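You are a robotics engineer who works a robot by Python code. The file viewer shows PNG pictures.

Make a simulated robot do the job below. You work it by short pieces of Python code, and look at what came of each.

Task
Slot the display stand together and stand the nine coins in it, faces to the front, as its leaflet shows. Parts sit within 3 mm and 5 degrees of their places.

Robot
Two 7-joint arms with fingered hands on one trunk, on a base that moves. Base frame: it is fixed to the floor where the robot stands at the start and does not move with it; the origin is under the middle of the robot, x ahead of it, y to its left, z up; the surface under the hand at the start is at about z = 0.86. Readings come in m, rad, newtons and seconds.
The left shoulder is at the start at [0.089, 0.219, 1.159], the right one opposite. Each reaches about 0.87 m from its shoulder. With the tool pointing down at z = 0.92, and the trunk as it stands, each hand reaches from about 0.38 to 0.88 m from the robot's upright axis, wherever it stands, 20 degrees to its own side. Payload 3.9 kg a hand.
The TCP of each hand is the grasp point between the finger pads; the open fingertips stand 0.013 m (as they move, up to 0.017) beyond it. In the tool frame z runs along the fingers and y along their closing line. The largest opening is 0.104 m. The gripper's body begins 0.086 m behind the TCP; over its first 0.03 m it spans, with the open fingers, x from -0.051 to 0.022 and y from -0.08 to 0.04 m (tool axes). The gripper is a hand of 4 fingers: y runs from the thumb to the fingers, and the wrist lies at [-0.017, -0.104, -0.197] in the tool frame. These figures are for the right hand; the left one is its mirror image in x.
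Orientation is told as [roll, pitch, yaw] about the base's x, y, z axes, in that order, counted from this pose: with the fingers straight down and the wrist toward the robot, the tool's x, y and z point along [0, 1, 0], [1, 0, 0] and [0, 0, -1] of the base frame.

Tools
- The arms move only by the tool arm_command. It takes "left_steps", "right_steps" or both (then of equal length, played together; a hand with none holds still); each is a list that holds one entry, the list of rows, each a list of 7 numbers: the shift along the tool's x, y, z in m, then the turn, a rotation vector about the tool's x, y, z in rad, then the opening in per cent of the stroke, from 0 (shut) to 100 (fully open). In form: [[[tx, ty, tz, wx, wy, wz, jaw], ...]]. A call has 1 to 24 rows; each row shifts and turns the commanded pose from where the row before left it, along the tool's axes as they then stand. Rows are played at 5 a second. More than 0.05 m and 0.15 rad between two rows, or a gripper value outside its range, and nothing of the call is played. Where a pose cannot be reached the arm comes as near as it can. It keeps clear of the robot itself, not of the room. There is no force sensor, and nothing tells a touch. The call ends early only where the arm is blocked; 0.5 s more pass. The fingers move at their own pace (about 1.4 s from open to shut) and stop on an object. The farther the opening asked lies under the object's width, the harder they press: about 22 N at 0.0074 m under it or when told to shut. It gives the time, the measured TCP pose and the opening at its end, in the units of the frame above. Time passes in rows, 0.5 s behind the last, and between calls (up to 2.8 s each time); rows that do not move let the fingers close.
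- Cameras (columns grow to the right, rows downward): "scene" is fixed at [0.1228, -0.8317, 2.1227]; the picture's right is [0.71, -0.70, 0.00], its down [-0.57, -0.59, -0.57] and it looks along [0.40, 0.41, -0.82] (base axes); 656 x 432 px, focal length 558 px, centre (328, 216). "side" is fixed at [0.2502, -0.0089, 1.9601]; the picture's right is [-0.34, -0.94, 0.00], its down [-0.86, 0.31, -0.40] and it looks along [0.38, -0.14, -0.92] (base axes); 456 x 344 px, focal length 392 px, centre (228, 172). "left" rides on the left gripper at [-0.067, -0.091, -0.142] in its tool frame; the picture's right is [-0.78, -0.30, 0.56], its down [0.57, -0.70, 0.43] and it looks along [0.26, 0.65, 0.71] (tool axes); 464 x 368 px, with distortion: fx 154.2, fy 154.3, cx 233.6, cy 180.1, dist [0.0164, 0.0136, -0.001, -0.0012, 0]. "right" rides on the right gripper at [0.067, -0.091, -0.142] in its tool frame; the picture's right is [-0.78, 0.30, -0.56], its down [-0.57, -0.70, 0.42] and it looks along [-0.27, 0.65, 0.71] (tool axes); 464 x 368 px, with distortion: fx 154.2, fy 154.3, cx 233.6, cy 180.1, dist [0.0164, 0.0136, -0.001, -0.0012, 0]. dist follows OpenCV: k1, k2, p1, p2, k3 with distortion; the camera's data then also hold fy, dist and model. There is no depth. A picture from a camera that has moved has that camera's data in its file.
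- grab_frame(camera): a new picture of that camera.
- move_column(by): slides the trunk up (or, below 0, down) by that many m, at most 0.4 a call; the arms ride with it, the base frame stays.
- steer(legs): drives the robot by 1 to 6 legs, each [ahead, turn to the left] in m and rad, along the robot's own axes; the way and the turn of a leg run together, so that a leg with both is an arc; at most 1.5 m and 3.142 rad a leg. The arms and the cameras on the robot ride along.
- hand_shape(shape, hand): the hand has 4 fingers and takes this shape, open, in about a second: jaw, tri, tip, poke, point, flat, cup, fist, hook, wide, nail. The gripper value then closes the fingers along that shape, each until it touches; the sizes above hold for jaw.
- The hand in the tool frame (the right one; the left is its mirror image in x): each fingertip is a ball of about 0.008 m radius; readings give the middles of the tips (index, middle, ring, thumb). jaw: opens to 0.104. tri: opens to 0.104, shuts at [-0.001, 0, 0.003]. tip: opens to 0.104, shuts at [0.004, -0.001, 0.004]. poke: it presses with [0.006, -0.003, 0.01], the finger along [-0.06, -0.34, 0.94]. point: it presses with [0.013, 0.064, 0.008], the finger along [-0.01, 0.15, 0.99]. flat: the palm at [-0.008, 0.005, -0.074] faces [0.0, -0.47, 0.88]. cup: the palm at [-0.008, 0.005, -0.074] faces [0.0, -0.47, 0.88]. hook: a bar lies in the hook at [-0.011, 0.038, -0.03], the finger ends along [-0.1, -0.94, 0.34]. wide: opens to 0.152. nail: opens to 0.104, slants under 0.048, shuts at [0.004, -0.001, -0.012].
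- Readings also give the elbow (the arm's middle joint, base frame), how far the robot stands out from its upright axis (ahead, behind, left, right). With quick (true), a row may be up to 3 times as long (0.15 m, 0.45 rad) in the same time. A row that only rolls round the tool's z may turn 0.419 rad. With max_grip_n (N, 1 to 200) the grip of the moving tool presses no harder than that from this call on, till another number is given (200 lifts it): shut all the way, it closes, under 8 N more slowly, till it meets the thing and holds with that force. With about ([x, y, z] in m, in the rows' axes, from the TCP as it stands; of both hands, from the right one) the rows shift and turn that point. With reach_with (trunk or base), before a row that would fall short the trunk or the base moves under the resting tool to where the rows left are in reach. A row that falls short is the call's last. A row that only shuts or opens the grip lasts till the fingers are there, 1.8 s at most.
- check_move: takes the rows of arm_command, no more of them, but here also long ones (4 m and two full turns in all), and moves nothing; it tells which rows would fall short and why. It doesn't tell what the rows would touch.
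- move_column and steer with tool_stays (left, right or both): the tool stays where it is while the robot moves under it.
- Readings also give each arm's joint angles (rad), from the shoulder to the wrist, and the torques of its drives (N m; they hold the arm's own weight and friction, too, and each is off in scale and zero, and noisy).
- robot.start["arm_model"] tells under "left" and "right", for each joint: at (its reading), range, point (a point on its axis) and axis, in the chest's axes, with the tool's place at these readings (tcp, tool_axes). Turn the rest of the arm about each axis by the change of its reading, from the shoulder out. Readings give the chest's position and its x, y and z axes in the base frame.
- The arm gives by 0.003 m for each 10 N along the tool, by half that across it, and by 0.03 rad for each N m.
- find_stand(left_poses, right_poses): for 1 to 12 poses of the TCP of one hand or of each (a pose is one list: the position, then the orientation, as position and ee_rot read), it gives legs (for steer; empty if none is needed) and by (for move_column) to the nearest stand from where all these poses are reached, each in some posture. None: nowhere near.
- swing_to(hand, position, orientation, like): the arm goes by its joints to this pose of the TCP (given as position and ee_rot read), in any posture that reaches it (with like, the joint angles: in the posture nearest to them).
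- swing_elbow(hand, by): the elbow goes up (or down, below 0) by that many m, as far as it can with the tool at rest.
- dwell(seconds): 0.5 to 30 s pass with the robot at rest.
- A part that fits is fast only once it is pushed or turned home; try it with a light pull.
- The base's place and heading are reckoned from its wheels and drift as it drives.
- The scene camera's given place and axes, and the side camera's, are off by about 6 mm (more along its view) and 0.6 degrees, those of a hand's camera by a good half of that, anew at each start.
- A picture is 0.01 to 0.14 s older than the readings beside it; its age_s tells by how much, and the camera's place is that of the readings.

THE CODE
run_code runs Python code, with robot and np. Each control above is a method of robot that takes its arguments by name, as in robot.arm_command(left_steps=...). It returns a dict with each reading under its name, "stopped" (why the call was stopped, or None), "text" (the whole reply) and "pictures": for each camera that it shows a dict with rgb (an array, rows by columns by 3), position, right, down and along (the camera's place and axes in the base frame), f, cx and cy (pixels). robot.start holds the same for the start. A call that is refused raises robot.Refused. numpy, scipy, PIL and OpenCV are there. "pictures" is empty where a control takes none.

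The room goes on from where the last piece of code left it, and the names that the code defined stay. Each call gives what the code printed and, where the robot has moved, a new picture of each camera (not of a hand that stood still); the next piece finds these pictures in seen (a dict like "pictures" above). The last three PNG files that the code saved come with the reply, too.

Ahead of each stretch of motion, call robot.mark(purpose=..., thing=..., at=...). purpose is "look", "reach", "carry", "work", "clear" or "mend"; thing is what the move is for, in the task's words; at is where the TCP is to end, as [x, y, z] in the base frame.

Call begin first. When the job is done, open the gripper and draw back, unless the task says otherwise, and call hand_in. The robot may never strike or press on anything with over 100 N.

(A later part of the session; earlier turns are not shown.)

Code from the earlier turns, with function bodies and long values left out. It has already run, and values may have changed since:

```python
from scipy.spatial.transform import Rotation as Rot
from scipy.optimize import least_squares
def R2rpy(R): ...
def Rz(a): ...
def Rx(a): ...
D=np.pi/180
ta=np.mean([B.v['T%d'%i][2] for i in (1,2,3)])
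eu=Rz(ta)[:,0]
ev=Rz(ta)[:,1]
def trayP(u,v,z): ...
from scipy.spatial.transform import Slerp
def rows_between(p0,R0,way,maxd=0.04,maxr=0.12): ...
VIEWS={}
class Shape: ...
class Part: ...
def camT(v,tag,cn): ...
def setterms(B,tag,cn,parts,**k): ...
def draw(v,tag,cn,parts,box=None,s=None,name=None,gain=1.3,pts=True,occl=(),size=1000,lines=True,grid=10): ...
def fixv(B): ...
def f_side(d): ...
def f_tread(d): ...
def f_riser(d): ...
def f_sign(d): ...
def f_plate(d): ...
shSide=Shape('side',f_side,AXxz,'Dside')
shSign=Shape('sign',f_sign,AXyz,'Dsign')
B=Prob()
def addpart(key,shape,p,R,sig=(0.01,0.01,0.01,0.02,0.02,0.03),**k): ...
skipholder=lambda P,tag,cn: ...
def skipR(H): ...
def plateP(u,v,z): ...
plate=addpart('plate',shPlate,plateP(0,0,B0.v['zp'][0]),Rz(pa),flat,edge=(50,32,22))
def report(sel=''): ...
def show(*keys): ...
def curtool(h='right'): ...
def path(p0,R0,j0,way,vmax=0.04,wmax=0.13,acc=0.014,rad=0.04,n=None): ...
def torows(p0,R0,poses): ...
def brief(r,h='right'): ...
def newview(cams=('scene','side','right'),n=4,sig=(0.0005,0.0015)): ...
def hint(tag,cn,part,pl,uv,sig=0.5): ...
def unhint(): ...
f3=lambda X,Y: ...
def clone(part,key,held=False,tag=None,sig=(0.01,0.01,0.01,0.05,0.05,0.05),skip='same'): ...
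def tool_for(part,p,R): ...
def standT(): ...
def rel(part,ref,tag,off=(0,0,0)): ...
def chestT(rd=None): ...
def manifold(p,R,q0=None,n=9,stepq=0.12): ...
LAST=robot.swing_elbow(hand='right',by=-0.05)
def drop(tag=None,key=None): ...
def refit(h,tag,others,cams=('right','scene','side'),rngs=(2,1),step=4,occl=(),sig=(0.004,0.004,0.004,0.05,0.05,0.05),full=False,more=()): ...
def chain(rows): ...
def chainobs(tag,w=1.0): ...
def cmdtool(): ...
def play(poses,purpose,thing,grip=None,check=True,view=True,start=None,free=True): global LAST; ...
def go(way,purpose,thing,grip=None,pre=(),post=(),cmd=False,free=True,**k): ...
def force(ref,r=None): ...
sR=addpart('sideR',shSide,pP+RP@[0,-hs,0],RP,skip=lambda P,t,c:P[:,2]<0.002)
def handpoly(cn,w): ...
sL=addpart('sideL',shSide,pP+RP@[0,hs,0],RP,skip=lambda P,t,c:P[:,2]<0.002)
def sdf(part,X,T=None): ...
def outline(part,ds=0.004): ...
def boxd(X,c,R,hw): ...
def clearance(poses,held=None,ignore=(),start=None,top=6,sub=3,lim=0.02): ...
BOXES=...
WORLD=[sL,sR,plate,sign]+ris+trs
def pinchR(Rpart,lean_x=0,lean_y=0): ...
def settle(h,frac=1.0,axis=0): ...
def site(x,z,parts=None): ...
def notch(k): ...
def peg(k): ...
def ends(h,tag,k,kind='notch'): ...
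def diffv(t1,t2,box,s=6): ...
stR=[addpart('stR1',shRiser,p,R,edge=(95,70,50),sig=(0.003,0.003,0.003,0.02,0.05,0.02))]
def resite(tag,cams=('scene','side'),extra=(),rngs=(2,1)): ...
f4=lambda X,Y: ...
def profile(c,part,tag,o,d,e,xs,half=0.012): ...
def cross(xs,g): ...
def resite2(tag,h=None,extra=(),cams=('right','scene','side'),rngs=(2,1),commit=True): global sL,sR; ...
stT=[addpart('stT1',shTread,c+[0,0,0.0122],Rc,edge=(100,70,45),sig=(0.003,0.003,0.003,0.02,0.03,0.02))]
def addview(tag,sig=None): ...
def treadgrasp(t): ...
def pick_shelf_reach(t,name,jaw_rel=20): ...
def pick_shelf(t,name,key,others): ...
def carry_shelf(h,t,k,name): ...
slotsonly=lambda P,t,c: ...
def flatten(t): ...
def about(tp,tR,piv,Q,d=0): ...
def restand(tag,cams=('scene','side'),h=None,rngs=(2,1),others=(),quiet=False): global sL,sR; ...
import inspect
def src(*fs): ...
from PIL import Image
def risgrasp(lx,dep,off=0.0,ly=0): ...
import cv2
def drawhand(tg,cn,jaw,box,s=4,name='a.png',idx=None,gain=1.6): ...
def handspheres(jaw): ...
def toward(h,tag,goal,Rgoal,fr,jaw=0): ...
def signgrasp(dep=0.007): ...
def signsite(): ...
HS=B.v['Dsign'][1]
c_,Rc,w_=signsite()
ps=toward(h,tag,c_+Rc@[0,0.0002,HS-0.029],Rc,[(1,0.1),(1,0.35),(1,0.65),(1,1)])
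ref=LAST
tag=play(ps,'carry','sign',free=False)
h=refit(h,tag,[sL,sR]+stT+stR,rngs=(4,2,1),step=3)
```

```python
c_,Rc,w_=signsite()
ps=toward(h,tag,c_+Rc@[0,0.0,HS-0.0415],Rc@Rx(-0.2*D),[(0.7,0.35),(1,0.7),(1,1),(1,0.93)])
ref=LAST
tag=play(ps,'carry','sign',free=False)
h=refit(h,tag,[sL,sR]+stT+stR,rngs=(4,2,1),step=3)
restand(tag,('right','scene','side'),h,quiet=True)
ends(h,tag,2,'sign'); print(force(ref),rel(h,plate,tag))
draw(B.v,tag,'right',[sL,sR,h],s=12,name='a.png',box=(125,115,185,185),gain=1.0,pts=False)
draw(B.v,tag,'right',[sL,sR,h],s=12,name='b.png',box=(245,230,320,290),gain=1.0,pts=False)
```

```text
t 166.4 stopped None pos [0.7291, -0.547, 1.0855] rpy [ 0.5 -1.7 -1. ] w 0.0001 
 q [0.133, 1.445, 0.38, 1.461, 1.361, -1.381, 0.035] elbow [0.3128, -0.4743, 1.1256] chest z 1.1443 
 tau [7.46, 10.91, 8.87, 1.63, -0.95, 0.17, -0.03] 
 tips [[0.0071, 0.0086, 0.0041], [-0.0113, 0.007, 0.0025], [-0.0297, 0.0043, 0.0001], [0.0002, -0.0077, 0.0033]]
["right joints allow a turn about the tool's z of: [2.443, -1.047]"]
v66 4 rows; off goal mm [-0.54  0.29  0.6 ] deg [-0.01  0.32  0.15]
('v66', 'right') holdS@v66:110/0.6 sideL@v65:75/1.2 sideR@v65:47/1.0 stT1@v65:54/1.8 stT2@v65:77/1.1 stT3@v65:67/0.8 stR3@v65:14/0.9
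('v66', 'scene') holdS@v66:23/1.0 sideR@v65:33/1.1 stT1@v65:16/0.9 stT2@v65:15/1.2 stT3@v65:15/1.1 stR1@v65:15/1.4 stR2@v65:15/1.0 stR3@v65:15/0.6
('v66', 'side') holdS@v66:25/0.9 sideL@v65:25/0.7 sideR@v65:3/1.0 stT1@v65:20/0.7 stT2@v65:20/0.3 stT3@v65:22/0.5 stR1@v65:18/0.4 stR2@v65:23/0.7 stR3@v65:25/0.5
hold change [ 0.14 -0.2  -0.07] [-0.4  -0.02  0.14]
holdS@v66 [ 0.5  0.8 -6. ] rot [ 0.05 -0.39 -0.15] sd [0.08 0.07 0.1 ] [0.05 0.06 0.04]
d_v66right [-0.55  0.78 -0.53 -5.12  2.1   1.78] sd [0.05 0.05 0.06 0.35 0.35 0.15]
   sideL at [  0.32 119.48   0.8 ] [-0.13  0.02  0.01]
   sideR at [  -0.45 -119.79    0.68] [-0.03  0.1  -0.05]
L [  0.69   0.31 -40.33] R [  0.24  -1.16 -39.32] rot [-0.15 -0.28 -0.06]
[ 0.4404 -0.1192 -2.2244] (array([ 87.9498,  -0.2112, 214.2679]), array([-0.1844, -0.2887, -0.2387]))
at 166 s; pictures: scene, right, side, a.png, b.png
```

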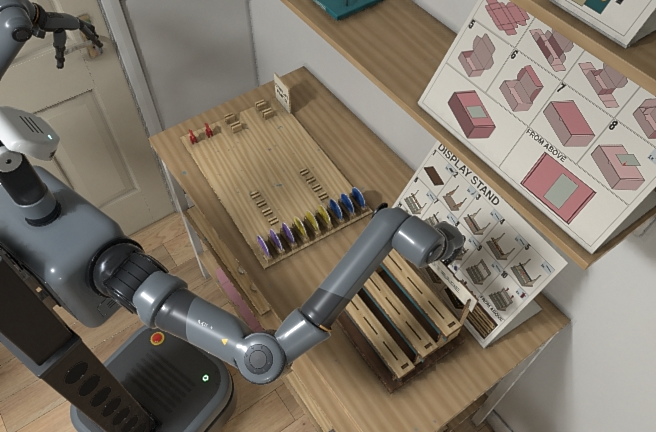

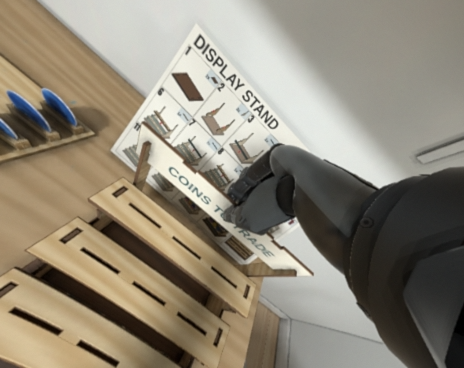

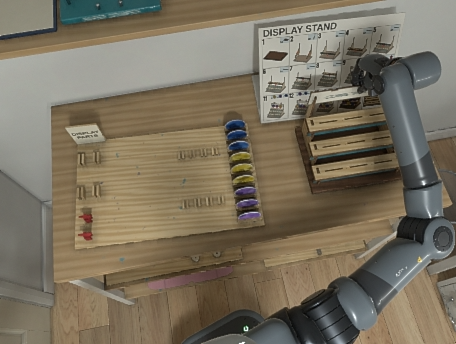

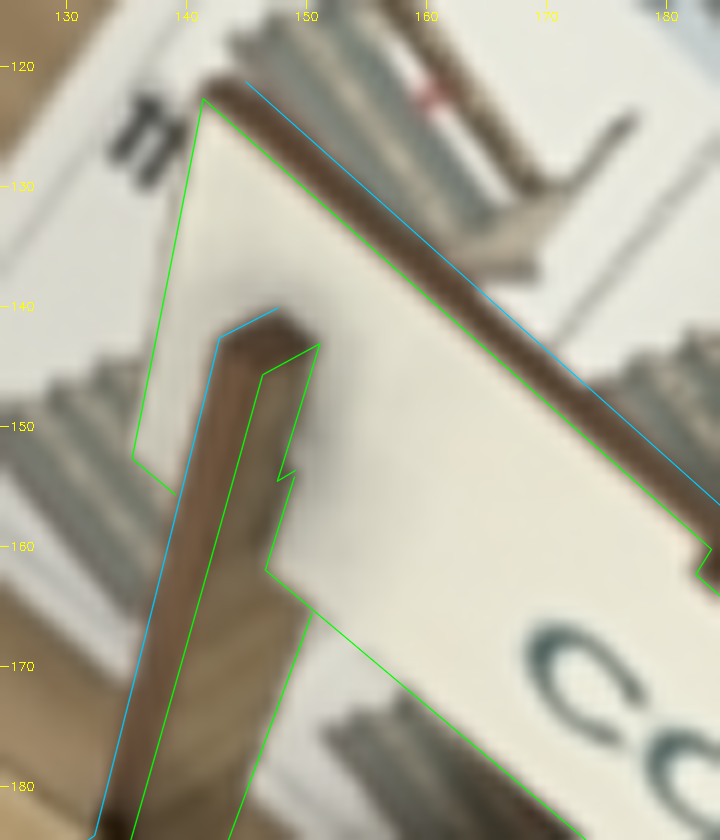

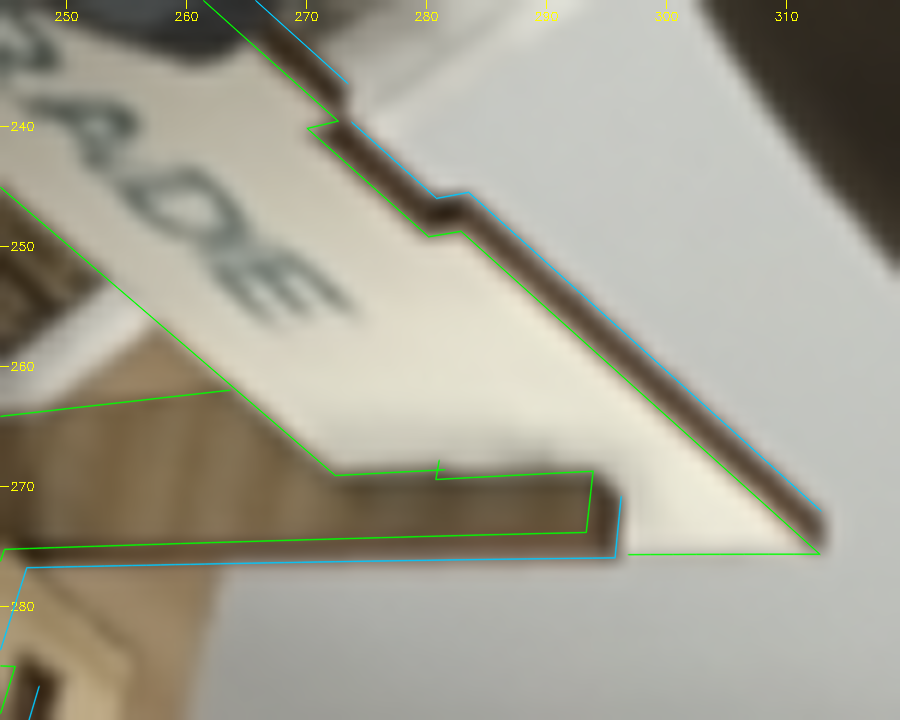

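```python
stS=clone(h,'stS',tag=tag); stR.append(stS); WORLD.append(stS)
S0=[trayP(0.573,0.408,0.89),trayP(0.625,0.408,0.89)]; print(S0)
L_=[]
for (tg,cn),V in VIEWS.items():
    if cn in ('right','left'):
        cam=camT(B.v,tg,cn); C=(S0[0]+S0[1])/2; uv=cam.proj(C); dv=cam.t-C; dist=np.linalg.norm(dv)
        if 10<uv[0]<454 and 10<uv[1]<358 and (C-cam.t)@cam.R[:,2]>0 and dist<0.5: L_.append((dist,tg,cn,uv.round(0),(np.array([dv@eu,dv@ev,dv[2]])/dist).round(2)))
for l_ in sorted(L_,key=lambda a:a[0]): print(l_)
```

```text
[array([0.6468, 0.2765, 0.89  ]), array([0.6976, 0.2655, 0.89  ])]
(np.float64(0.17625766776096147), 'v14', 'right', array([93., 79.]), array([ 0.31, -0.45,  0.84]))
(np.float64(0.1842661393987083), 'v3', 'right', array([119.,  72.]), array([ 0.19, -0.65,  0.74]))
(np.float64(0.23412542332901579), 'v26', 'right', array([220., 134.]), array([ 0.08, -0.79,  0.6 ]))
(np.float64(0.23614722254867196), 'v27', 'right', array([221., 134.]), array([ 0.08, -0.79,  0.61]))
(np.float64(0.23676678259718134), 'v25', 'right', array([221., 133.]), array([ 0.09, -0.8 ,  0.6 ]))
(np.float64(0.23971815929137844), 'v13', 'right', array([ 84., 129.]), array([ 0.17, -0.32,  0.93]))
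(np.float64(0.2417912319974485), 'v2', 'right', array([101., 122.]), array([ 0.07, -0.48,  0.88]))
(np.float64(0.25052600128799407), 'v28', 'right', array([214., 143.]), array([ 0.08, -0.75,  0.66]))
(np.float64(0.2631601806740453), 'v24', 'right', array([198., 127.]), array([ 0.26, -0.72,  0.64]))
(np.float64(0.30027960406775234), 'v40', 'right', array([217.,  98.]), array([ 0.22, -0.85,  0.48]))
(np.float64(0.31081488807612695), 'v39', 'right', array([210., 108.]), array([ 0.21, -0.81,  0.54]))
(np.float64(0.3568720113357289), 'v55', 'right', array([231.,  87.]), array([ 0.18, -0.9 ,  0.4 ]))
(np.float64(0.3666255441348143), 'v54', 'right', array([225.,  98.]), array([ 0.17, -0.87,  0.46]))
(np.float64(0.40515859815055094), 'v19', 'right', array([257.,  76.]), array([ 0.15, -0.92,  0.36]))
(np.float64(0.41627139540934677), 'v18', 'right', array([248.,  88.]), array([ 0.15, -0.89,  0.42]))
(np.float64(0.4386938720750354), 'v35', 'right', array([262.,  75.]), array([ 0.14, -0.93,  0.34]))
(np.float64(0.44400201466856803), 'v1', 'left', array([260., 272.]), array([ 0.  , -0.43,  0.9 ]))
(np.float64(0.4476879333855357), 'v34', 'right', array([253.,  85.]), array([ 0.14, -0.91,  0.4 ]))
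(np.float64(0.4526604256759534), 'v49', 'right', array([282.,  50.]), array([ 0.14, -0.92,  0.36]))
(np.float64(0.4596800433312245), 'v48', 'right', array([273.,  62.]), array([ 0.14, -0.9 ,  0.42]))
(np.float64(0.47880688356521794), 'v50', 'right', array([263.,  77.]), array([ 0.13, -0.87,  0.48]))
(np.float64(0.49342810464013165), 'v2', 'left', array([356., 141.]), array([-0.56,  0.19,  0.81]))
(np.float64(0.49379402873445516), 'v12', 'left', array([354., 141.]), array([-0.56,  0.19,  0.81]))
(np.float64(0.4942167956929138), 'v3', 'left', array([355., 141.]), array([-0.56,  0.19,  0.81]))
at 166 s; pictures: none, as the robot has not moved
```

```python
def crop(tg,cn,C,half,s,gain=1.3):
    cam=camT(B.v,tg,cn); uv=cam.proj(C); x0,y0=int(uv[0]-half),int(uv[1]-half); img=VIEWS[(tg,cn)].img
    pad=np.pad(img,((100,100),(100,100),(0,0)))[y0+100:y0+100+2*half,x0+100:x0+100+2*half]
    im=cv2.resize(np.clip(pad*gain,0,255).astype(np.uint8),None,fx=s,fy=s,interpolation=cv2.INTER_CUBIC).copy()
    cv2.putText(im,'%s %s (%d,%d) x%d'%(tg,cn,x0,y0,s),(4,14),cv2.FONT_HERSHEY_SIMPLEX,0.45,(0,255,255),1); return im
C=(S0[0]+S0[1])/2
Image.fromarray(np.hstack([crop('v14','right',C,55,6),crop('v3','right',C,55,6)])).save('a.png')
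Image.fromarray(np.hstack([crop('v26','right',C,33,10),crop('v13','right',C,33,10)])).save('b.png')
Image.fromarray(np.hstack([crop('v66','scene',C,22,15),crop('v66','side',C,22,15)])).save('c.png')
```

```text
at 166 s; pictures: a.png, b.png, c.png
```

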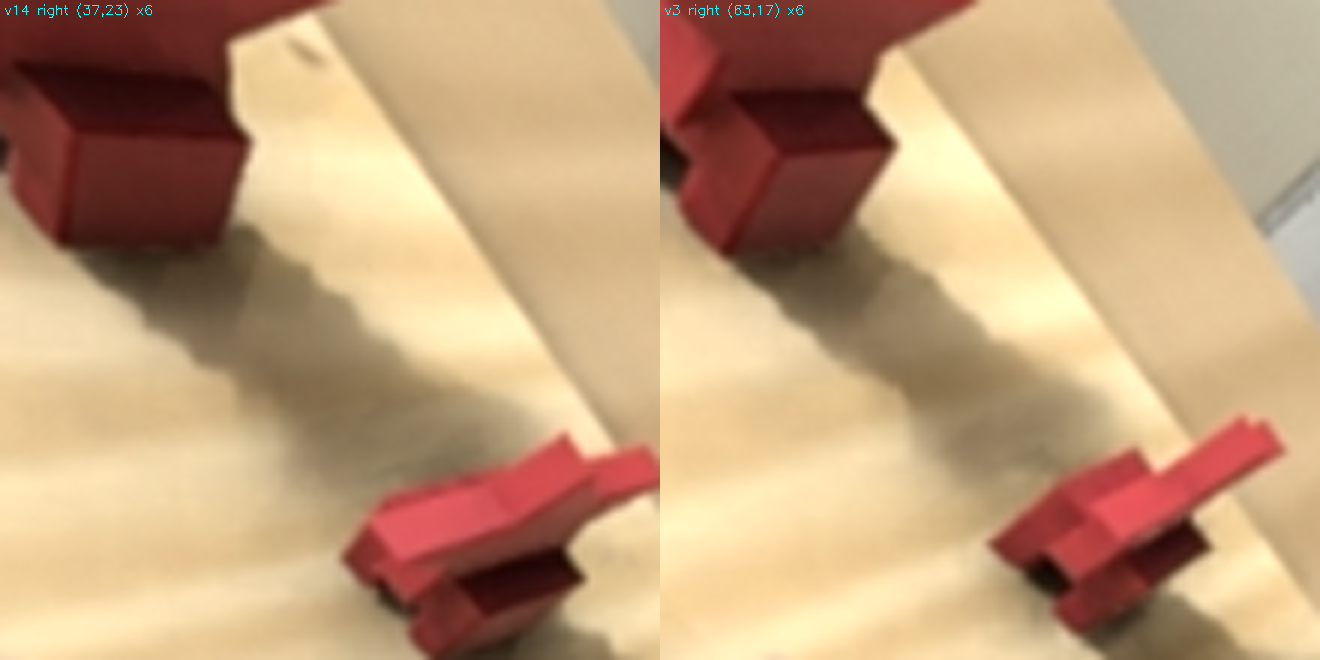

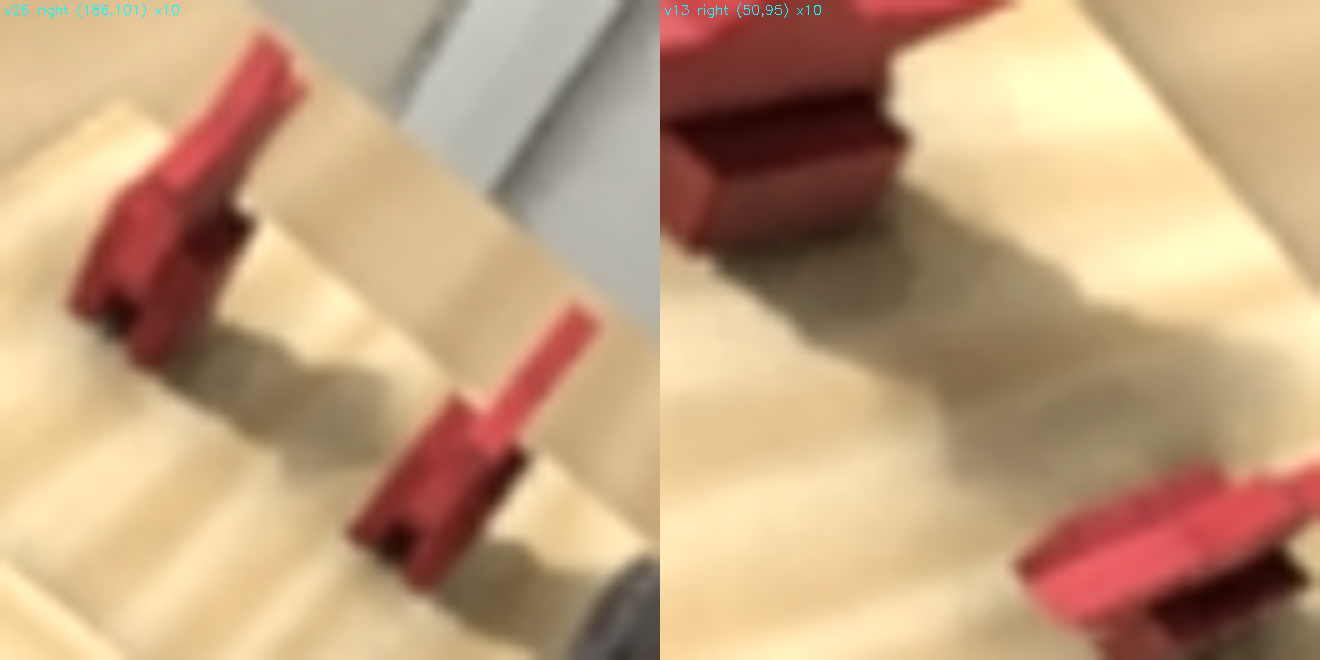

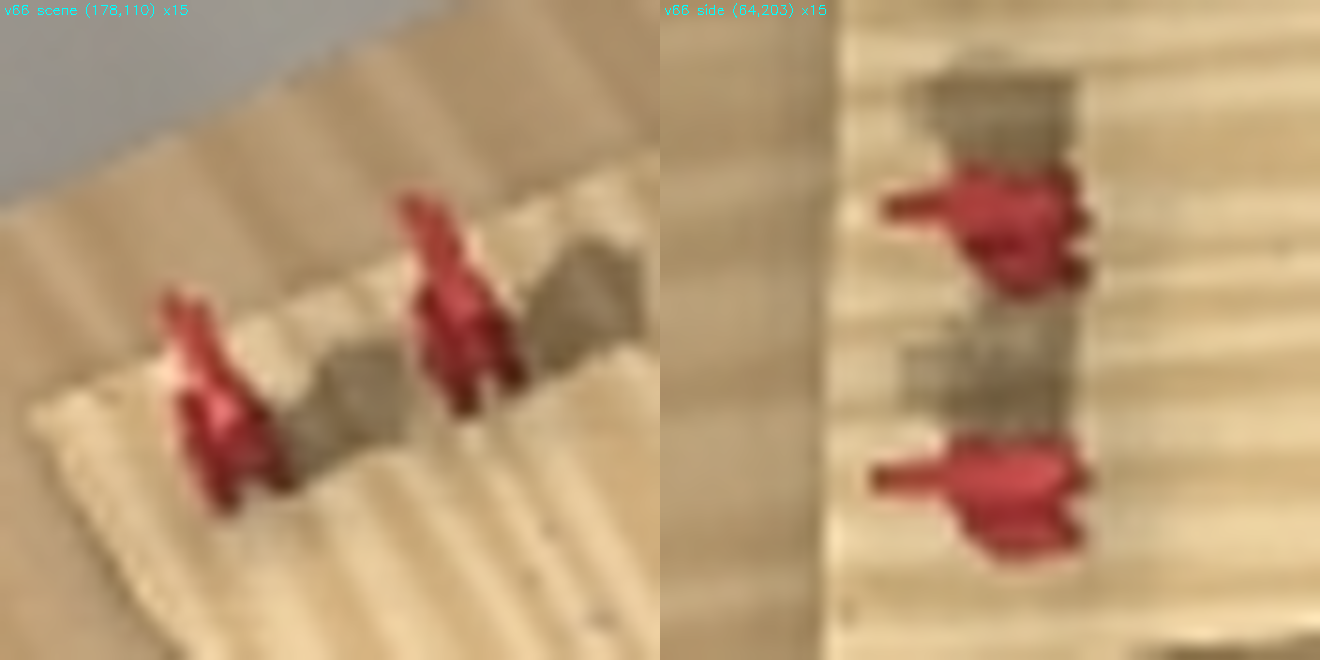

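```python
draw(B.v,'v14','right',[],box=(0,0,170,150),s=6,name='a.png',pts=False,lines=False)
draw(B.v,'v3','right',[],box=(20,0,190,150),s=6,name='b.png',pts=False,lines=False)
draw(B.v,'v13','right',[],box=(10,60,150,180),s=7,name='c.png',pts=False,lines=False)
for tg in ('v14','v3','v13','v2','v26'):
    cam=camT(B.v,tg,'right'); print(tg,cam.t,[(np.array([(cam.t-q)@eu,(cam.t-q)@ev,cam.t[2]-0.8677])*1000).round(0) for q in S0])
```

```text
Traceback (most recent call last):
  File "code125", line 1, in <module>
    draw(B.v,'v14','right',[],box=(0,0,170,150),s=6,name='a.png',pts=False,lines=False)
    ~~~~^^^^^^^^^^^^^^^^^^^^^^^^^^^^^^^^^^^^^^^^^^^^^^^^^^^^^^^^^^^^^^^^^^^^^^^^^^^^^^^
ValueError: need at least one array to concatenate
at 166 s; pictures: none, as the robot has not moved
```

```python
def zoom(tg,cn,box,s,name=None,gain=1.3,step=10,segs=None,pts=None):
    x0,y0,x1,y1=box; img=VIEWS[(tg,cn)].img
    im=cv2.resize(np.clip(img[y0:y1,x0:x1]*gain,0,255).astype(np.uint8),None,fx=s,fy=s,interpolation=cv2.INTER_CUBIC).copy()
    f_=lambda uv:tuple(np.round((np.array(uv)-[x0,y0]+0.5)*s-0.5).astype(int).tolist())
    for x in range(-(-x0//step)*step,x1,step): p_=f_((x,y0)); cv2.line(im,(p_[0],0),(p_[0],8),(255,255,0),1); cv2.putText(im,str(x),(p_[0]-10,20),cv2.FONT_HERSHEY_SIMPLEX,0.4,(255,255,0),1)
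    for y in range(-(-y0//step)*step,y1,step): p_=f_((x0,y)); cv2.line(im,(0,p_[1]),(8,p_[1]),(255,255,0),1); cv2.putText(im,str(y),(10,p_[1]+4),cv2.FONT_HERSHEY_SIMPLEX,0.4,(255,255,0),1)
    cam=camT(B.v,tg,cn)
    for sg in (segs or []):
        uv=np.array([f_(cam.proj(q)) for q in sg],np.int32); cv2.polylines(im,[uv],False,(0,255,0),1,cv2.LINE_AA)
    for q in (pts if pts is not None else []): cv2.circle(im,f_(q),2,(0,255,255),-1)
    if name: Image.fromarray(im).save(name)
    return im
zoom('v14','right',(0,0,170,150),6,'a.png'); zoom('v3','right',(20,0,190,150),6,'b.png'); zoom('v13','right',(10,60,150,180),7,'c.png')
for tg in ('v14','v3','v13','v2','v26'):
    cam=camT(B.v,tg,'right'); print(tg,cam.t,[(np.array([(cam.t-q)@eu,(cam.t-q)@ev,cam.t[2]-0.8677])*1000).round(0) for q in S0])
```

```text
v14 [0.7088 0.182  1.0377] [array([ 81., -79., 170.]), array([ 29., -79., 170.])]
v3 [0.6812 0.1469 1.0259] [array([  61., -119.,  158.]), array([   9., -119.,  158.])]
v13 [0.6952 0.1872 1.1134] [array([ 66., -77., 246.]), array([ 14., -77., 246.])]
v2 [0.665  0.1544 1.1017] [array([  44., -115.,  234.]), array([  -8., -115.,  234.])]
v26 [0.6514 0.0854 1.0313] [array([  45., -186.,  164.]), array([  -7., -186.,  164.])]
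at 166 s; pictures: a.png, b.png, c.png
```

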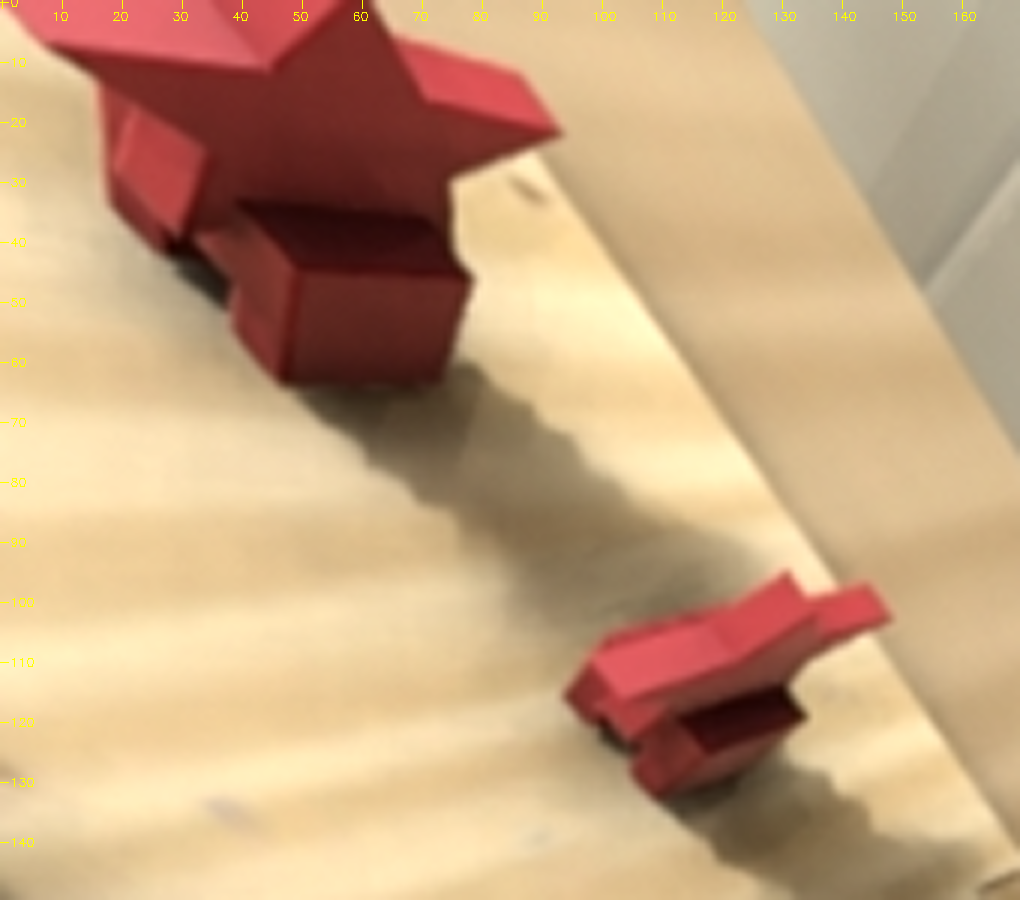

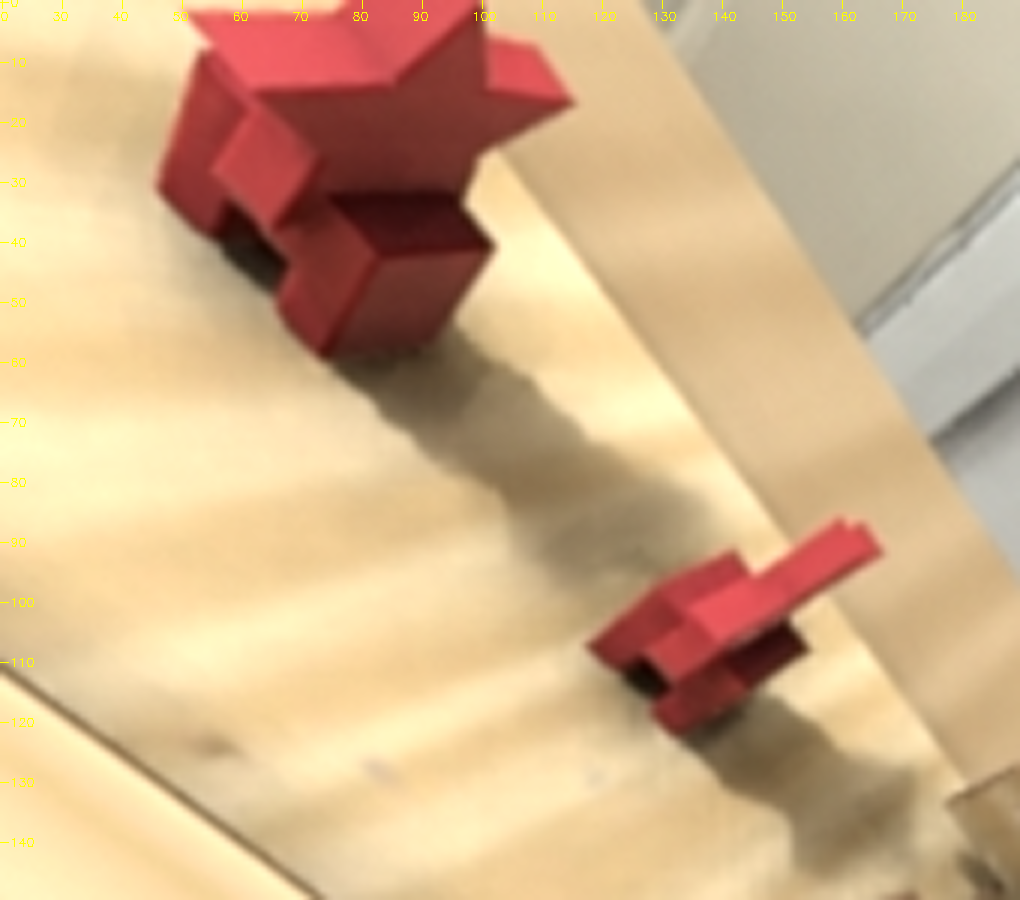

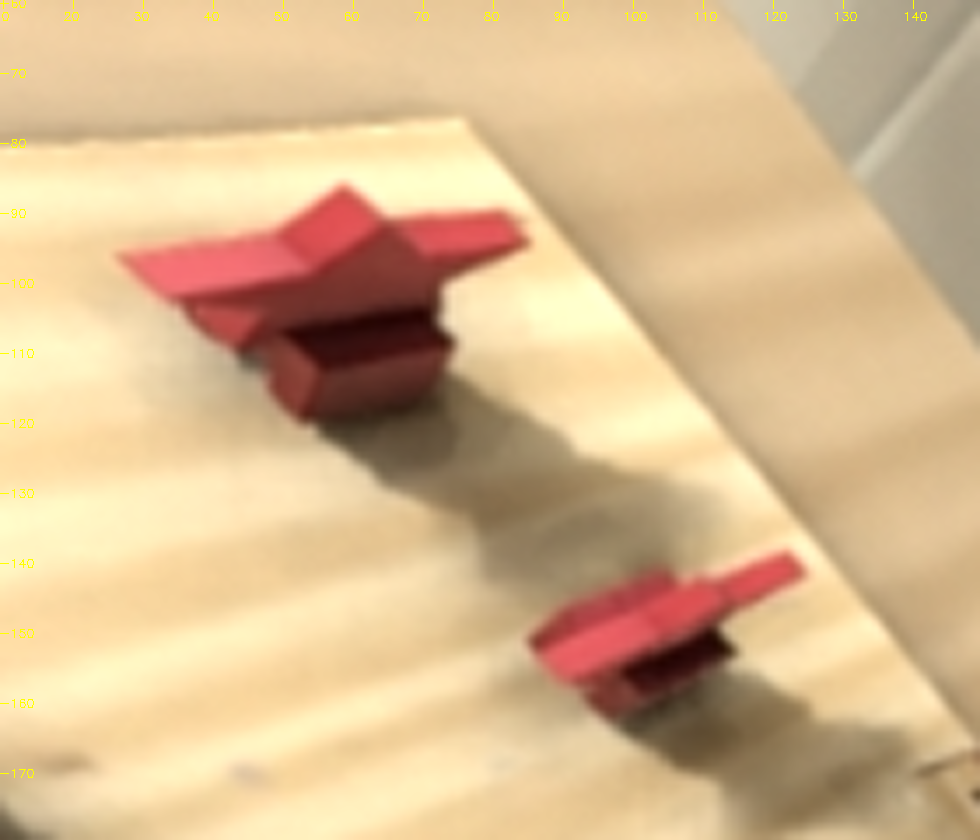

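```python
print(shSide.ax, f_side(B.v['Dside'])[0][0][:5], f_side(B.v['Dside'])[1])
def starpoly(d):
    cx,cy,ch,gx,gh,t,zc,Ro,Ri=d
    return [(-(Ro if k%2==0 else Ri)*np.sin(k*36*D),zc+(Ro if k%2==0 else Ri)*np.cos(k*36*D)) for k in range(10)]
SN=dict(top=0,iTL=1,armL=2,iBL=3,legL=4,iB=5,legR=6,iBR=7,armR=8,iTR=9)
def starpt(d,n):
    cx,cy,ch,gx,gh,t,zc,Ro,Ri=d; a=n.split()
    if a[0] in SN: y,z=starpoly(d)[SN[a[0]]]; return np.array([int(a[1]+'1')*t,y,z])
    sx,sy=int(a[1][0]+'1'),int(a[1][1]+'1')
    return np.array({'ct':[sx*cx,sy*cy,ch],'cb':[sx*cx,sy*cy,0],'gb':[sx*gx,sy*cy,0],'gt':[sx*gx,sy*cy,gh]}[a[0]])
PK={(0,'v14'):{'armL +':(7.5,8),'iTL +':(45,11.3),'iTR +':(70.8,16.3),'armR +':(93.5,21.7),'armR -':(86.5,12.3),'iBR +':(75,30),'iBL +':(34,25),'legL +':(29.5,39),'legL -':(18.5,28),'iBL -':(22,17),'ct +-':(49.5,45),'ct ++':(78.5,46),'cb +-':(46.5,63.5),'cb ++':(73,63.5),'gb +-':(38.5,54),'cb --':(18,33)},
(0,'v3'):{'armL +':(62,14.7),'armL -':(51.5,1.5),'iTL +':(85.5,13),'iTR +':(101,14.7),'armR +':(115.5,17),'armR -':(109,7.3),'iBR +':(99.5,25.5),'iBL +':(73,25.5),'legL +':(65.5,37.5),'legL -':(55,28),'ct +-':(82.5,42.5),'ct ++':(102.5,40.5),'cb +-':(73.5,59),'cb ++':(91,57),'gb +-':(66,50.5),'gt +-':(68,44),'gb --':(55.5,39.5),'cb --':(46,31),'ct --':(53.5,8)},
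(0,'v13'):{'top +':(64.5,91.5),'top -':(58.8,85.8),'armL +':(34.5,102.5),'armL -':(26,96),'iTL +':(54.5,98.5),'iTL -':(49,93),'iTR +':(70,95),'armR +':(85.3,94),'armR -':(82,89.7),'ct +-':(55.5,112.5),'ct ++':(74.5,109.3),'cb +-':(53,119.8)},
(1,'v14'):{'top +':(135,101.5),'top -':(130.7,94.7),'armL +':(103.5,116),'armL -':(98.3,109.5),'armR +':(148.3,102.7),'armR -':(144.3,96.7),'ct +-':(117,124.5),'ct ++':(134,119),'cb +-':(109,132.5),'cb --':(93.7,115.5)},
(1,'v3'):{'ct ++':(154.3,107.7),'ct +-':(144,113.7),'cb +-':(132.5,122.5),'cb --':(117.5,107.3),'ct -+':(142.3,91.3),'armL +':(139,107.3),'armL -':(134,101)},
(1,'v13'):{'armL +':(91,157.5),'armL -':(86.5,152.5),'armR +':(124.7,141.3),'armR -':(122,138),'ct ++':(114.5,152.5),'ct +-':(101.5,159.5)}}
CM={tg:camT(B.v,tg,'right') for tg in ('v14','v3','v13')}
def res_(x):
    d=x[:9]; out=[]
    for (i,tg),pk in PK.items():
        q=x[9+3*i:12+3*i]; R=Rz(q[2]); 
        for n,uv in pk.items(): out+=list(CM[tg].proj(np.r_[q[:2],x[15]]+R@starpt(d,n))-uv)
    return np.r_[out,(x[15]-0.8677)/0.002]
x0=np.r_[0.008,0.008,0.015,0.003,0.009,0.002,0.025,0.018,0.008,S0[0][:2],ta,S0[1][:2],ta,0.8677]
so=least_squares(res_,x0,x_scale=np.r_[[0.001]*11,0.01,0.001,0.001,0.01,0.001],loss='soft_l1'); xs_=so.x
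print((xs_[:9]*1000).round(2),xs_[9:11],xs_[11]/D,xs_[12:14],xs_[14]/D,xs_[15],np.sqrt(np.mean(so.fun**2)))
i=0
for k,pk in PK.items():
    print(k,[(n,so.fun[i+2*j:i+2*j+2].round(1).tolist()) for j,n in enumerate(pk) if np.abs(so.fun[i+2*j:i+2*j+2]).max()>1]); i+=2*len(pk)
```

```text
[[ 1.  0.  0.]
 [ 0.  0.  1.]
 [ 0. -1.  0.]] [(np.float64(-0.09482085674611009), 0), (np.float64(-0.07428763209219154), 0), (np.float64(-0.07428763209219154), np.float64(-0.011868088942638228)), (np.float64(-0.03563021144012794), np.float64(-0.011868088942638228)), (np.float64(-0.03563021144012794), 0)] (np.float64(-0.002291070834489341), np.float64(0.002291070834489341))
[ 7.87  7.84 21.76  2.79  8.33  2.35 30.97 19.7  10.18] [0.6453 0.2766] -12.341839015170663 [0.6964 0.2655] -12.080887165329441 0.8679861671092182 0.6274245367288278
(0, 'v14') [('iTL +', [-1.2, 0.0]), ('legL -', [1.3, 0.1]), ('iBL -', [1.5, -4.4])]
(0, 'v3') [('cb ++', [1.2, -0.6]), ('gb --', [0.3, 1.2])]
(0, 'v13') [('armL +', [-1.5, -0.6]), ('iTL -', [-1.1, -0.8]), ('armR -', [-1.2, -0.7]), ('ct ++', [0.3, -1.2])]
(1, 'v14') []
(1, 'v3') []
(1, 'v13') []
at 166 s; pictures: none, as the robot has not moved
```

```python
def f_star(d): return [starpoly(d)],(-d[5],d[5])
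def f_clip(d):
    cx,cy,ch,gx,gh=d[:5]
    return [[(-cx,0),(-gx,0),(-gx,gh),(gx,gh),(gx,0),(cx,0),(cx,ch),(-cx,ch)]],(-cy,cy)
B.add('Dstar',xs_[:9].copy(),[0.001,0.001,0.002,0.001,0.004,0.0005,0.002,0.002,0.002])
shStar=Shape('star',f_star,shSign.ax,'Dstar'); shClip=Shape('clip',f_clip,shSide.ax,'Dstar')
class Sub(Part):
    def __init__(s,master,shape):
        Part.__init__(s,master.key+'+c',shape,master.R0,held=master.held,edge=master.edge,skip=None); s.master=master
    def local(s,v): return s.master.local(v)
    def T(s,v,tag): return s.master.T(v,tag)
    def deps(s,tag): return s.master.deps(tag)
def withclip(st): 
    st.clip=Sub(st,shClip); return [st,st.clip]
stars=[addpart('star%d'%i,shStar,np.r_[xs_[9+3*i:11+3*i],0.868],Rz(xs_[11+3*i]),(0.003,0.003,0.0004,0.002,0.002,0.05),edge=(170,55,60)) for i in range(2)]
SP=withclip(stars[0])+withclip(stars[1])
VS=('v14','v3','v13','v2','v25','v26','v27','v28','v24','v40','v39')
for rng in (2,1,1):
    for tg in VS: setterms(B,tg,'right',SP,rng=rng,step=4)
    B.solve(free=['Dstar','star0','star1'])
show('Dstar','star0','star1')
for tg in VS: report(tg+'|right|star')
draw(B.v,'v3','right',SP,box=(40,0,175,130),s=7,name='a.png')
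draw(B.v,'v26','right',SP,box=(186,100,252,166),s=15,name='b.png',pts=False)
draw(B.v,'v40','right',SP,box=(190,70,245,125),s=18,name='c.png',pts=False)
```

```text
Dstar [ 7.86  7.98 22.64  2.6   9.49  2.32 31.88 20.03 10.08] sd [0.02 0.02 0.09 0.06 0.13 0.01 0.09 0.03 0.03]
star0 [645.3 276.3 867.2] rot [-0.23 -0.04 -0.01] sd [0.03 0.04 0.09] [0.06 0.05 0.05]
star1 [696.4 265.2 867.4] rot [-0.01 -0.05 -0.62] sd [0.04 0.07 0.12] [0.08 0.06 0.1 ]
('v14', 'right') star0:41/0.7 star0+c:25/0.9 star1:24/0.7 star1+c:11/0.8
('v3', 'right') star0:28/1.2 star0+c:24/1.0 star1:13/1.2 star1+c:13/0.7
('v13', 'right') star0:27/2.9 star0+c:7/2.9 star1:15/1.5 star1+c:8/1.2
('v2', 'right') star0:17/0.8 star0+c:10/1.5 star1:10/1.1 star1+c:8/1.6
('v25', 'right') star0:10/0.8 star0+c:6/1.1 star1:7/0.9 star1+c:6/0.8
('v26', 'right') star0:10/0.8 star0+c:6/0.8 star1:6/0.5 star1+c:6/1.1
('v27', 'right') star0:9/0.6 star0+c:6/1.2 star1:7/0.8 star1+c:6/0.9
('v28', 'right') star0:8/0.5 star0+c:5/0.7 star1:7/0.8 star1+c:6/0.9
('v24', 'right') star0:11/1.9 star0+c:8/1.5 star1:8/1.1 star1+c:4/0.8
('v40', 'right') star0:9/1.2 star0+c:8/1.1 star1:7/0.8 star1+c:4/0.7
('v39', 'right') star0:8/1.4 star0+c:7/1.2 star1:5/1.1 star1+c:5/2.0
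at 166 s; pictures: a.png, b.png, c.png
```

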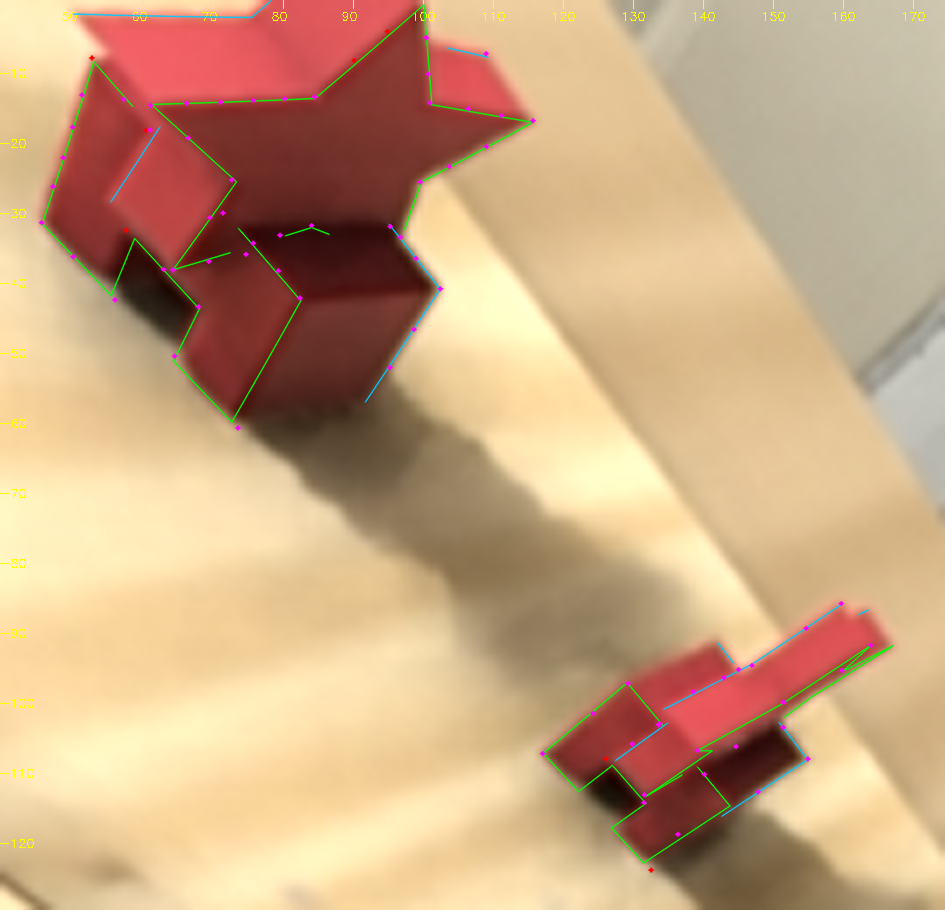

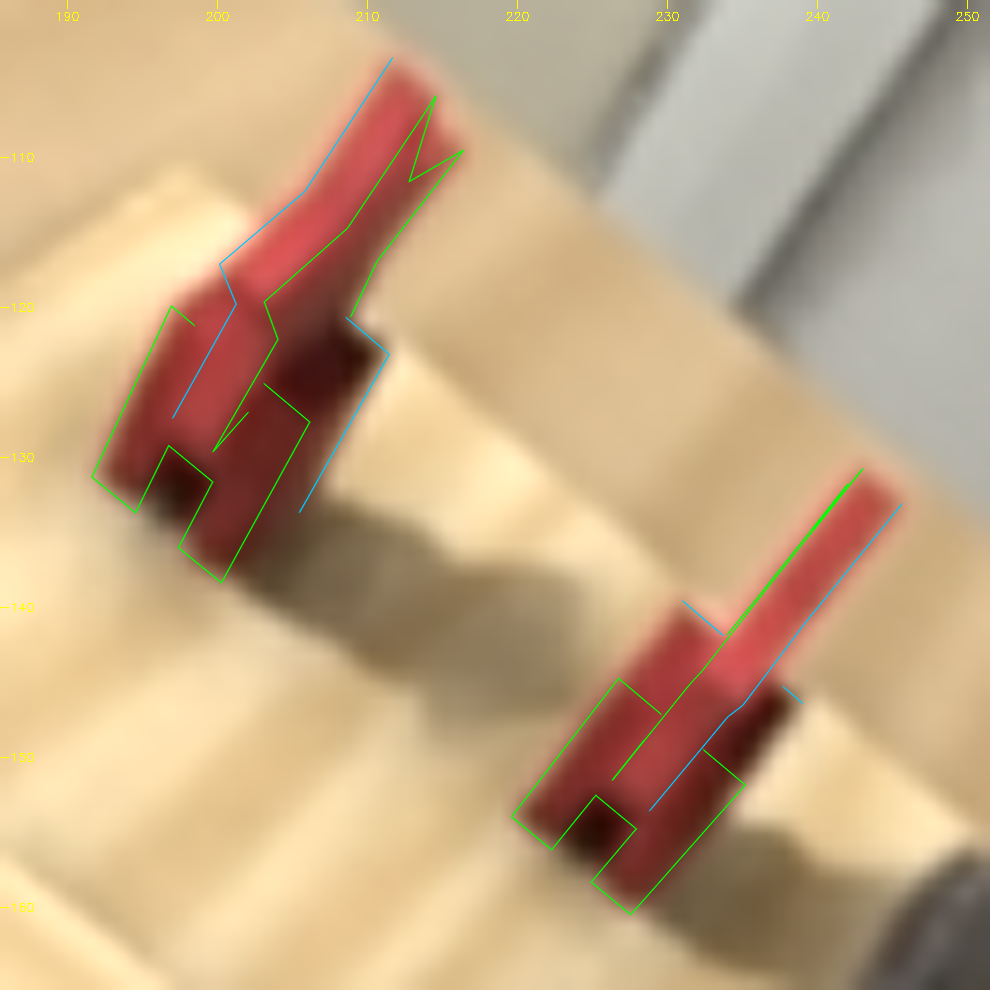

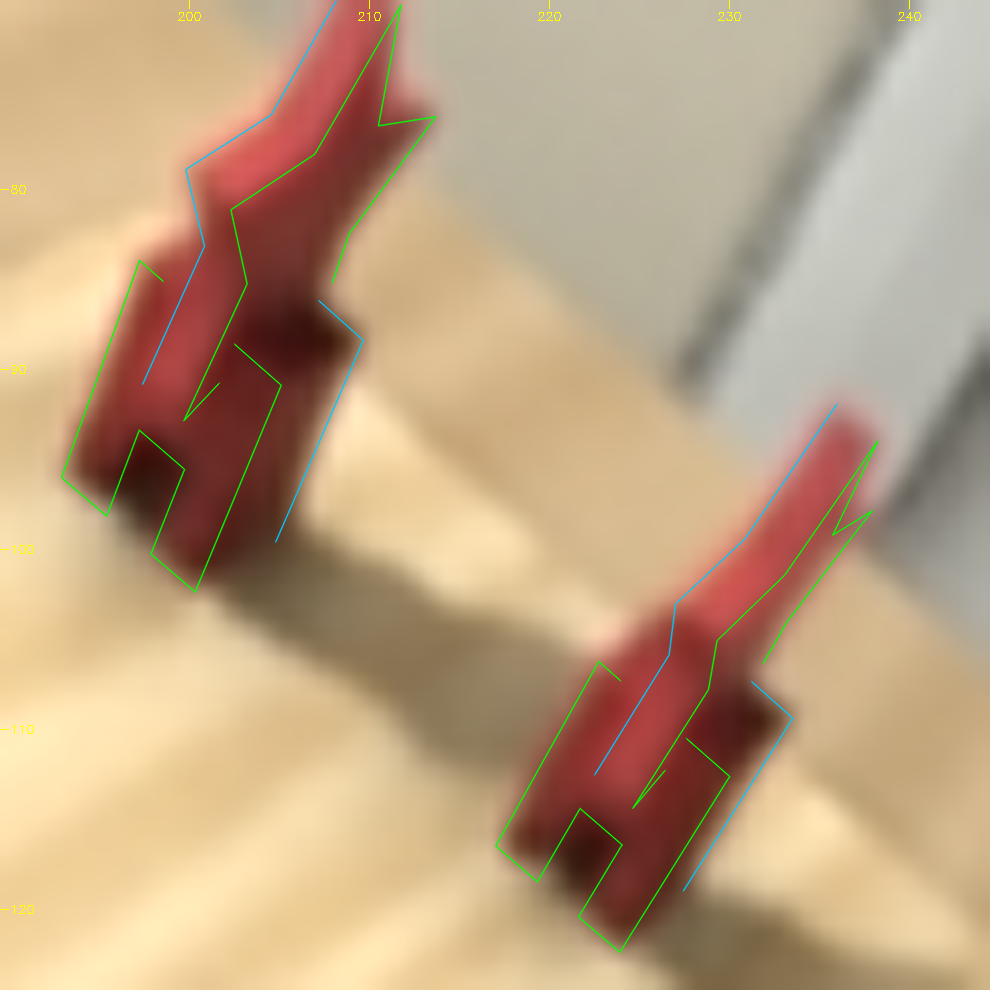

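```python
B.v['Dstar'][3]=0.0028; B.v['Dstar'][4]=0.0105
BOXES.pop('stars',None); WORLD.extend(SP)
def stargrasp(st):
    p,R=st.local(B.v); R=Rz(np.arctan2(R[1,0],R[0,0])); Rg=pinchR(R,0,0)
    return np.r_[p[:2],0.868]+R@[0,0.0012,0.0392],Rg
for st in stars:
    g,Rg=stargrasp(st); print(g,R2rpy(Rg)/D); clearance([(g,Rg,15)],lim=0.015); clearance([(g,Rg,4)],lim=0.01); manifold(g,Rg,n=3)
    p,R=st.local(B.v); S,nm=handspheres(4); print(((S[[0,10,20,30],:3]@Rg.T+g-p)@R*1000).round(1))
p,R=stS.local(B.v)
for sg in (-1,1):
    g=p+R@[0,sg*0.0703,0.05]; print(g); manifold(g,pinchR(R),n=2); clearance([(g,pinchR(R),15)],lim=0.08)
```

```text
[0.6456 0.2775 0.9072] [-0.1689 -2.1    -3.159 ]
clear: hand/index0-star0 4.2@0.0; hand/index0-star0+c 7.7@0.0; hand/middle1-star1 14.0@0.0
clear: hand/index0-star0 -1.4@0.0; hand/index0-star0+c 5.8@0.0
elbow z 1.000 margin 0.25 [ 1.02 -0.16 -0.97  1.28  0.11 -1.76  1.41]
elbow z 1.019 margin 0.26 [ 1.11 -0.08 -1.06  1.32  0.26 -1.75  1.51]
elbow z 1.042 margin 0.28 [ 1.2  -0.01 -1.16  1.35  0.42 -1.73  1.6 ]
elbow z 1.099 margin 0.38 [ 1.41  0.11 -1.36  1.41  0.71 -1.63  1.79]
elbow z 1.132 margin 0.45 [ 1.52  0.14 -1.47  1.43  0.84 -1.56  1.86]
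elbow z 1.165 margin 0.54 [ 1.65  0.17 -1.58  1.45  0.98 -1.47  1.93]
[[  9.    9.8  36.4]
 [ 11.9  -8.2  36.4]
 [ 14.8 -27.2  39.4]
 [-10.8  -0.7  36.6]]
[0.6967 0.2664 0.9072] [-0.1689 -2.1    -3.5045]
clear: hand/index0-star1 4.2@0.0; hand/index0-star1+c 7.6@0.0; hand/thumb1-star0 13.6@0.0
clear: hand/index0-star1 -1.3@0.0; hand/index0-star1+c 5.6@0.0
elbow z 1.012 margin 0.25 [ 1.07 -0.15 -0.89  1.15  0.11 -1.65  1.33]
elbow z 1.028 margin 0.33 [ 1.14 -0.07 -1.    1.18  0.26 -1.65  1.42]
elbow z 1.049 margin 0.38 [ 1.22  0.   -1.11  1.22  0.41 -1.63  1.51]
elbow z 1.101 margin 0.47 [ 1.41  0.12 -1.34  1.28  0.71 -1.54  1.68]
elbow z 1.131 margin 0.54 [ 1.52  0.16 -1.46  1.31  0.84 -1.47  1.76]
elbow z 1.162 margin 0.58 [ 1.63  0.18 -1.59  1.32  0.98 -1.39  1.83]
[[  9.    9.9  36.2]
 [ 11.9  -8.   36.2]
 [ 14.8 -27.   39.3]
 [-10.8  -0.6  36.5]]
[ 0.7178 -0.6146  1.1422]
elbow z 1.138 margin 0.40 [ 0.57  1.38  0.35  1.11  1.15 -1.61 -0.25]
elbow z 1.154 margin 0.49 [ 0.49  1.48  0.27  1.12  1.31 -1.52 -0.21]
elbow z 1.196 margin 0.66 [ 0.37  1.69  0.08  1.12  1.63 -1.34 -0.19]
elbow z 1.216 margin 0.74 [ 0.38  1.78 -0.06  1.11  1.77 -1.27 -0.21]
clear: hand/palme-stR2@v66 20.0@0.0; hand/palme-sideR@v66 21.2@0.0; hand/palm2-stR3@v66 32.2@0.0; hand/index0-stS 40.0@0.0; hand/palme-stR1@v66 42.6@0.0; hand/palm0-shelf 45.8@0.0
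[ 0.7424 -0.4762  1.1419]
elbow z 1.102 margin 0.36 [ 0.46  1.29  0.32  1.58  1.12 -1.65  0.16]
elbow z 1.127 margin 0.47 [ 0.37  1.41  0.28  1.59  1.26 -1.54  0.2 ]
elbow z 1.187 margin 0.70 [ 0.18  1.67  0.24  1.58  1.52 -1.31  0.24]
elbow z 1.214 margin 0.78 [ 0.05  1.78  0.27  1.57  1.63 -1.21  0.24]
clear: hand/palme-stR2@v66 20.0@0.0; hand/palm2-stR3@v66 32.2@0.0; hand/index0-stS 40.0@0.0; hand/palme-stR1@v66 42.9@0.0; hand/palm0-shelf 44.6@0.0; hand/palme-sideL@v66 53.8@0.0
at 166 s; pictures: none, as the robot has not moved
```

```python
def stargrasp(st):
    p,R=st.local(B.v); R=Rz(np.arctan2(R[1,0],R[0,0])); Rg=pinchR(R,0,0)
    return np.r_[p[:2],0.868]+R@[0,0.0005,0.038],Rg
def reach_star(st,jrel=20,lift=0.04):
    g,Rg=stargrasp(st); pre=g+[0,0,0.036]
    tp,tR=cmdtool(); u=tp.copy(); u[2]=curtool()[0][2]-0.0002
    mid=Slerp([0,1],Rot.from_matrix([tR,Rg]))
    way=[(u+[-0.003,0,lift+0.012],tR,jrel),(np.array([0.68,-0.33,u[2]+lift]),mid(0.25).as_matrix(),18),(pre+[0.0,-0.06,0.055],Rg,15),(pre,Rg,15)]
    ps=[(u,tR,jrel)]+path(u,tR,jrel,way,vmax=0.0495,acc=0.02,rad=[0.03,0.1,0.05,0]); print(len(ps))
    clearance(ps,top=8,lim=0.019); return ps,(tp,tR)
ps,start=reach_star(stars[0])
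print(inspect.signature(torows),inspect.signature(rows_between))
```

```text
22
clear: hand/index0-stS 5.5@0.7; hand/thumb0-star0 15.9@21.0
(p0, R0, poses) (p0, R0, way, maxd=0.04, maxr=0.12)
at 166 s; pictures: none, as the robot has not moved
```

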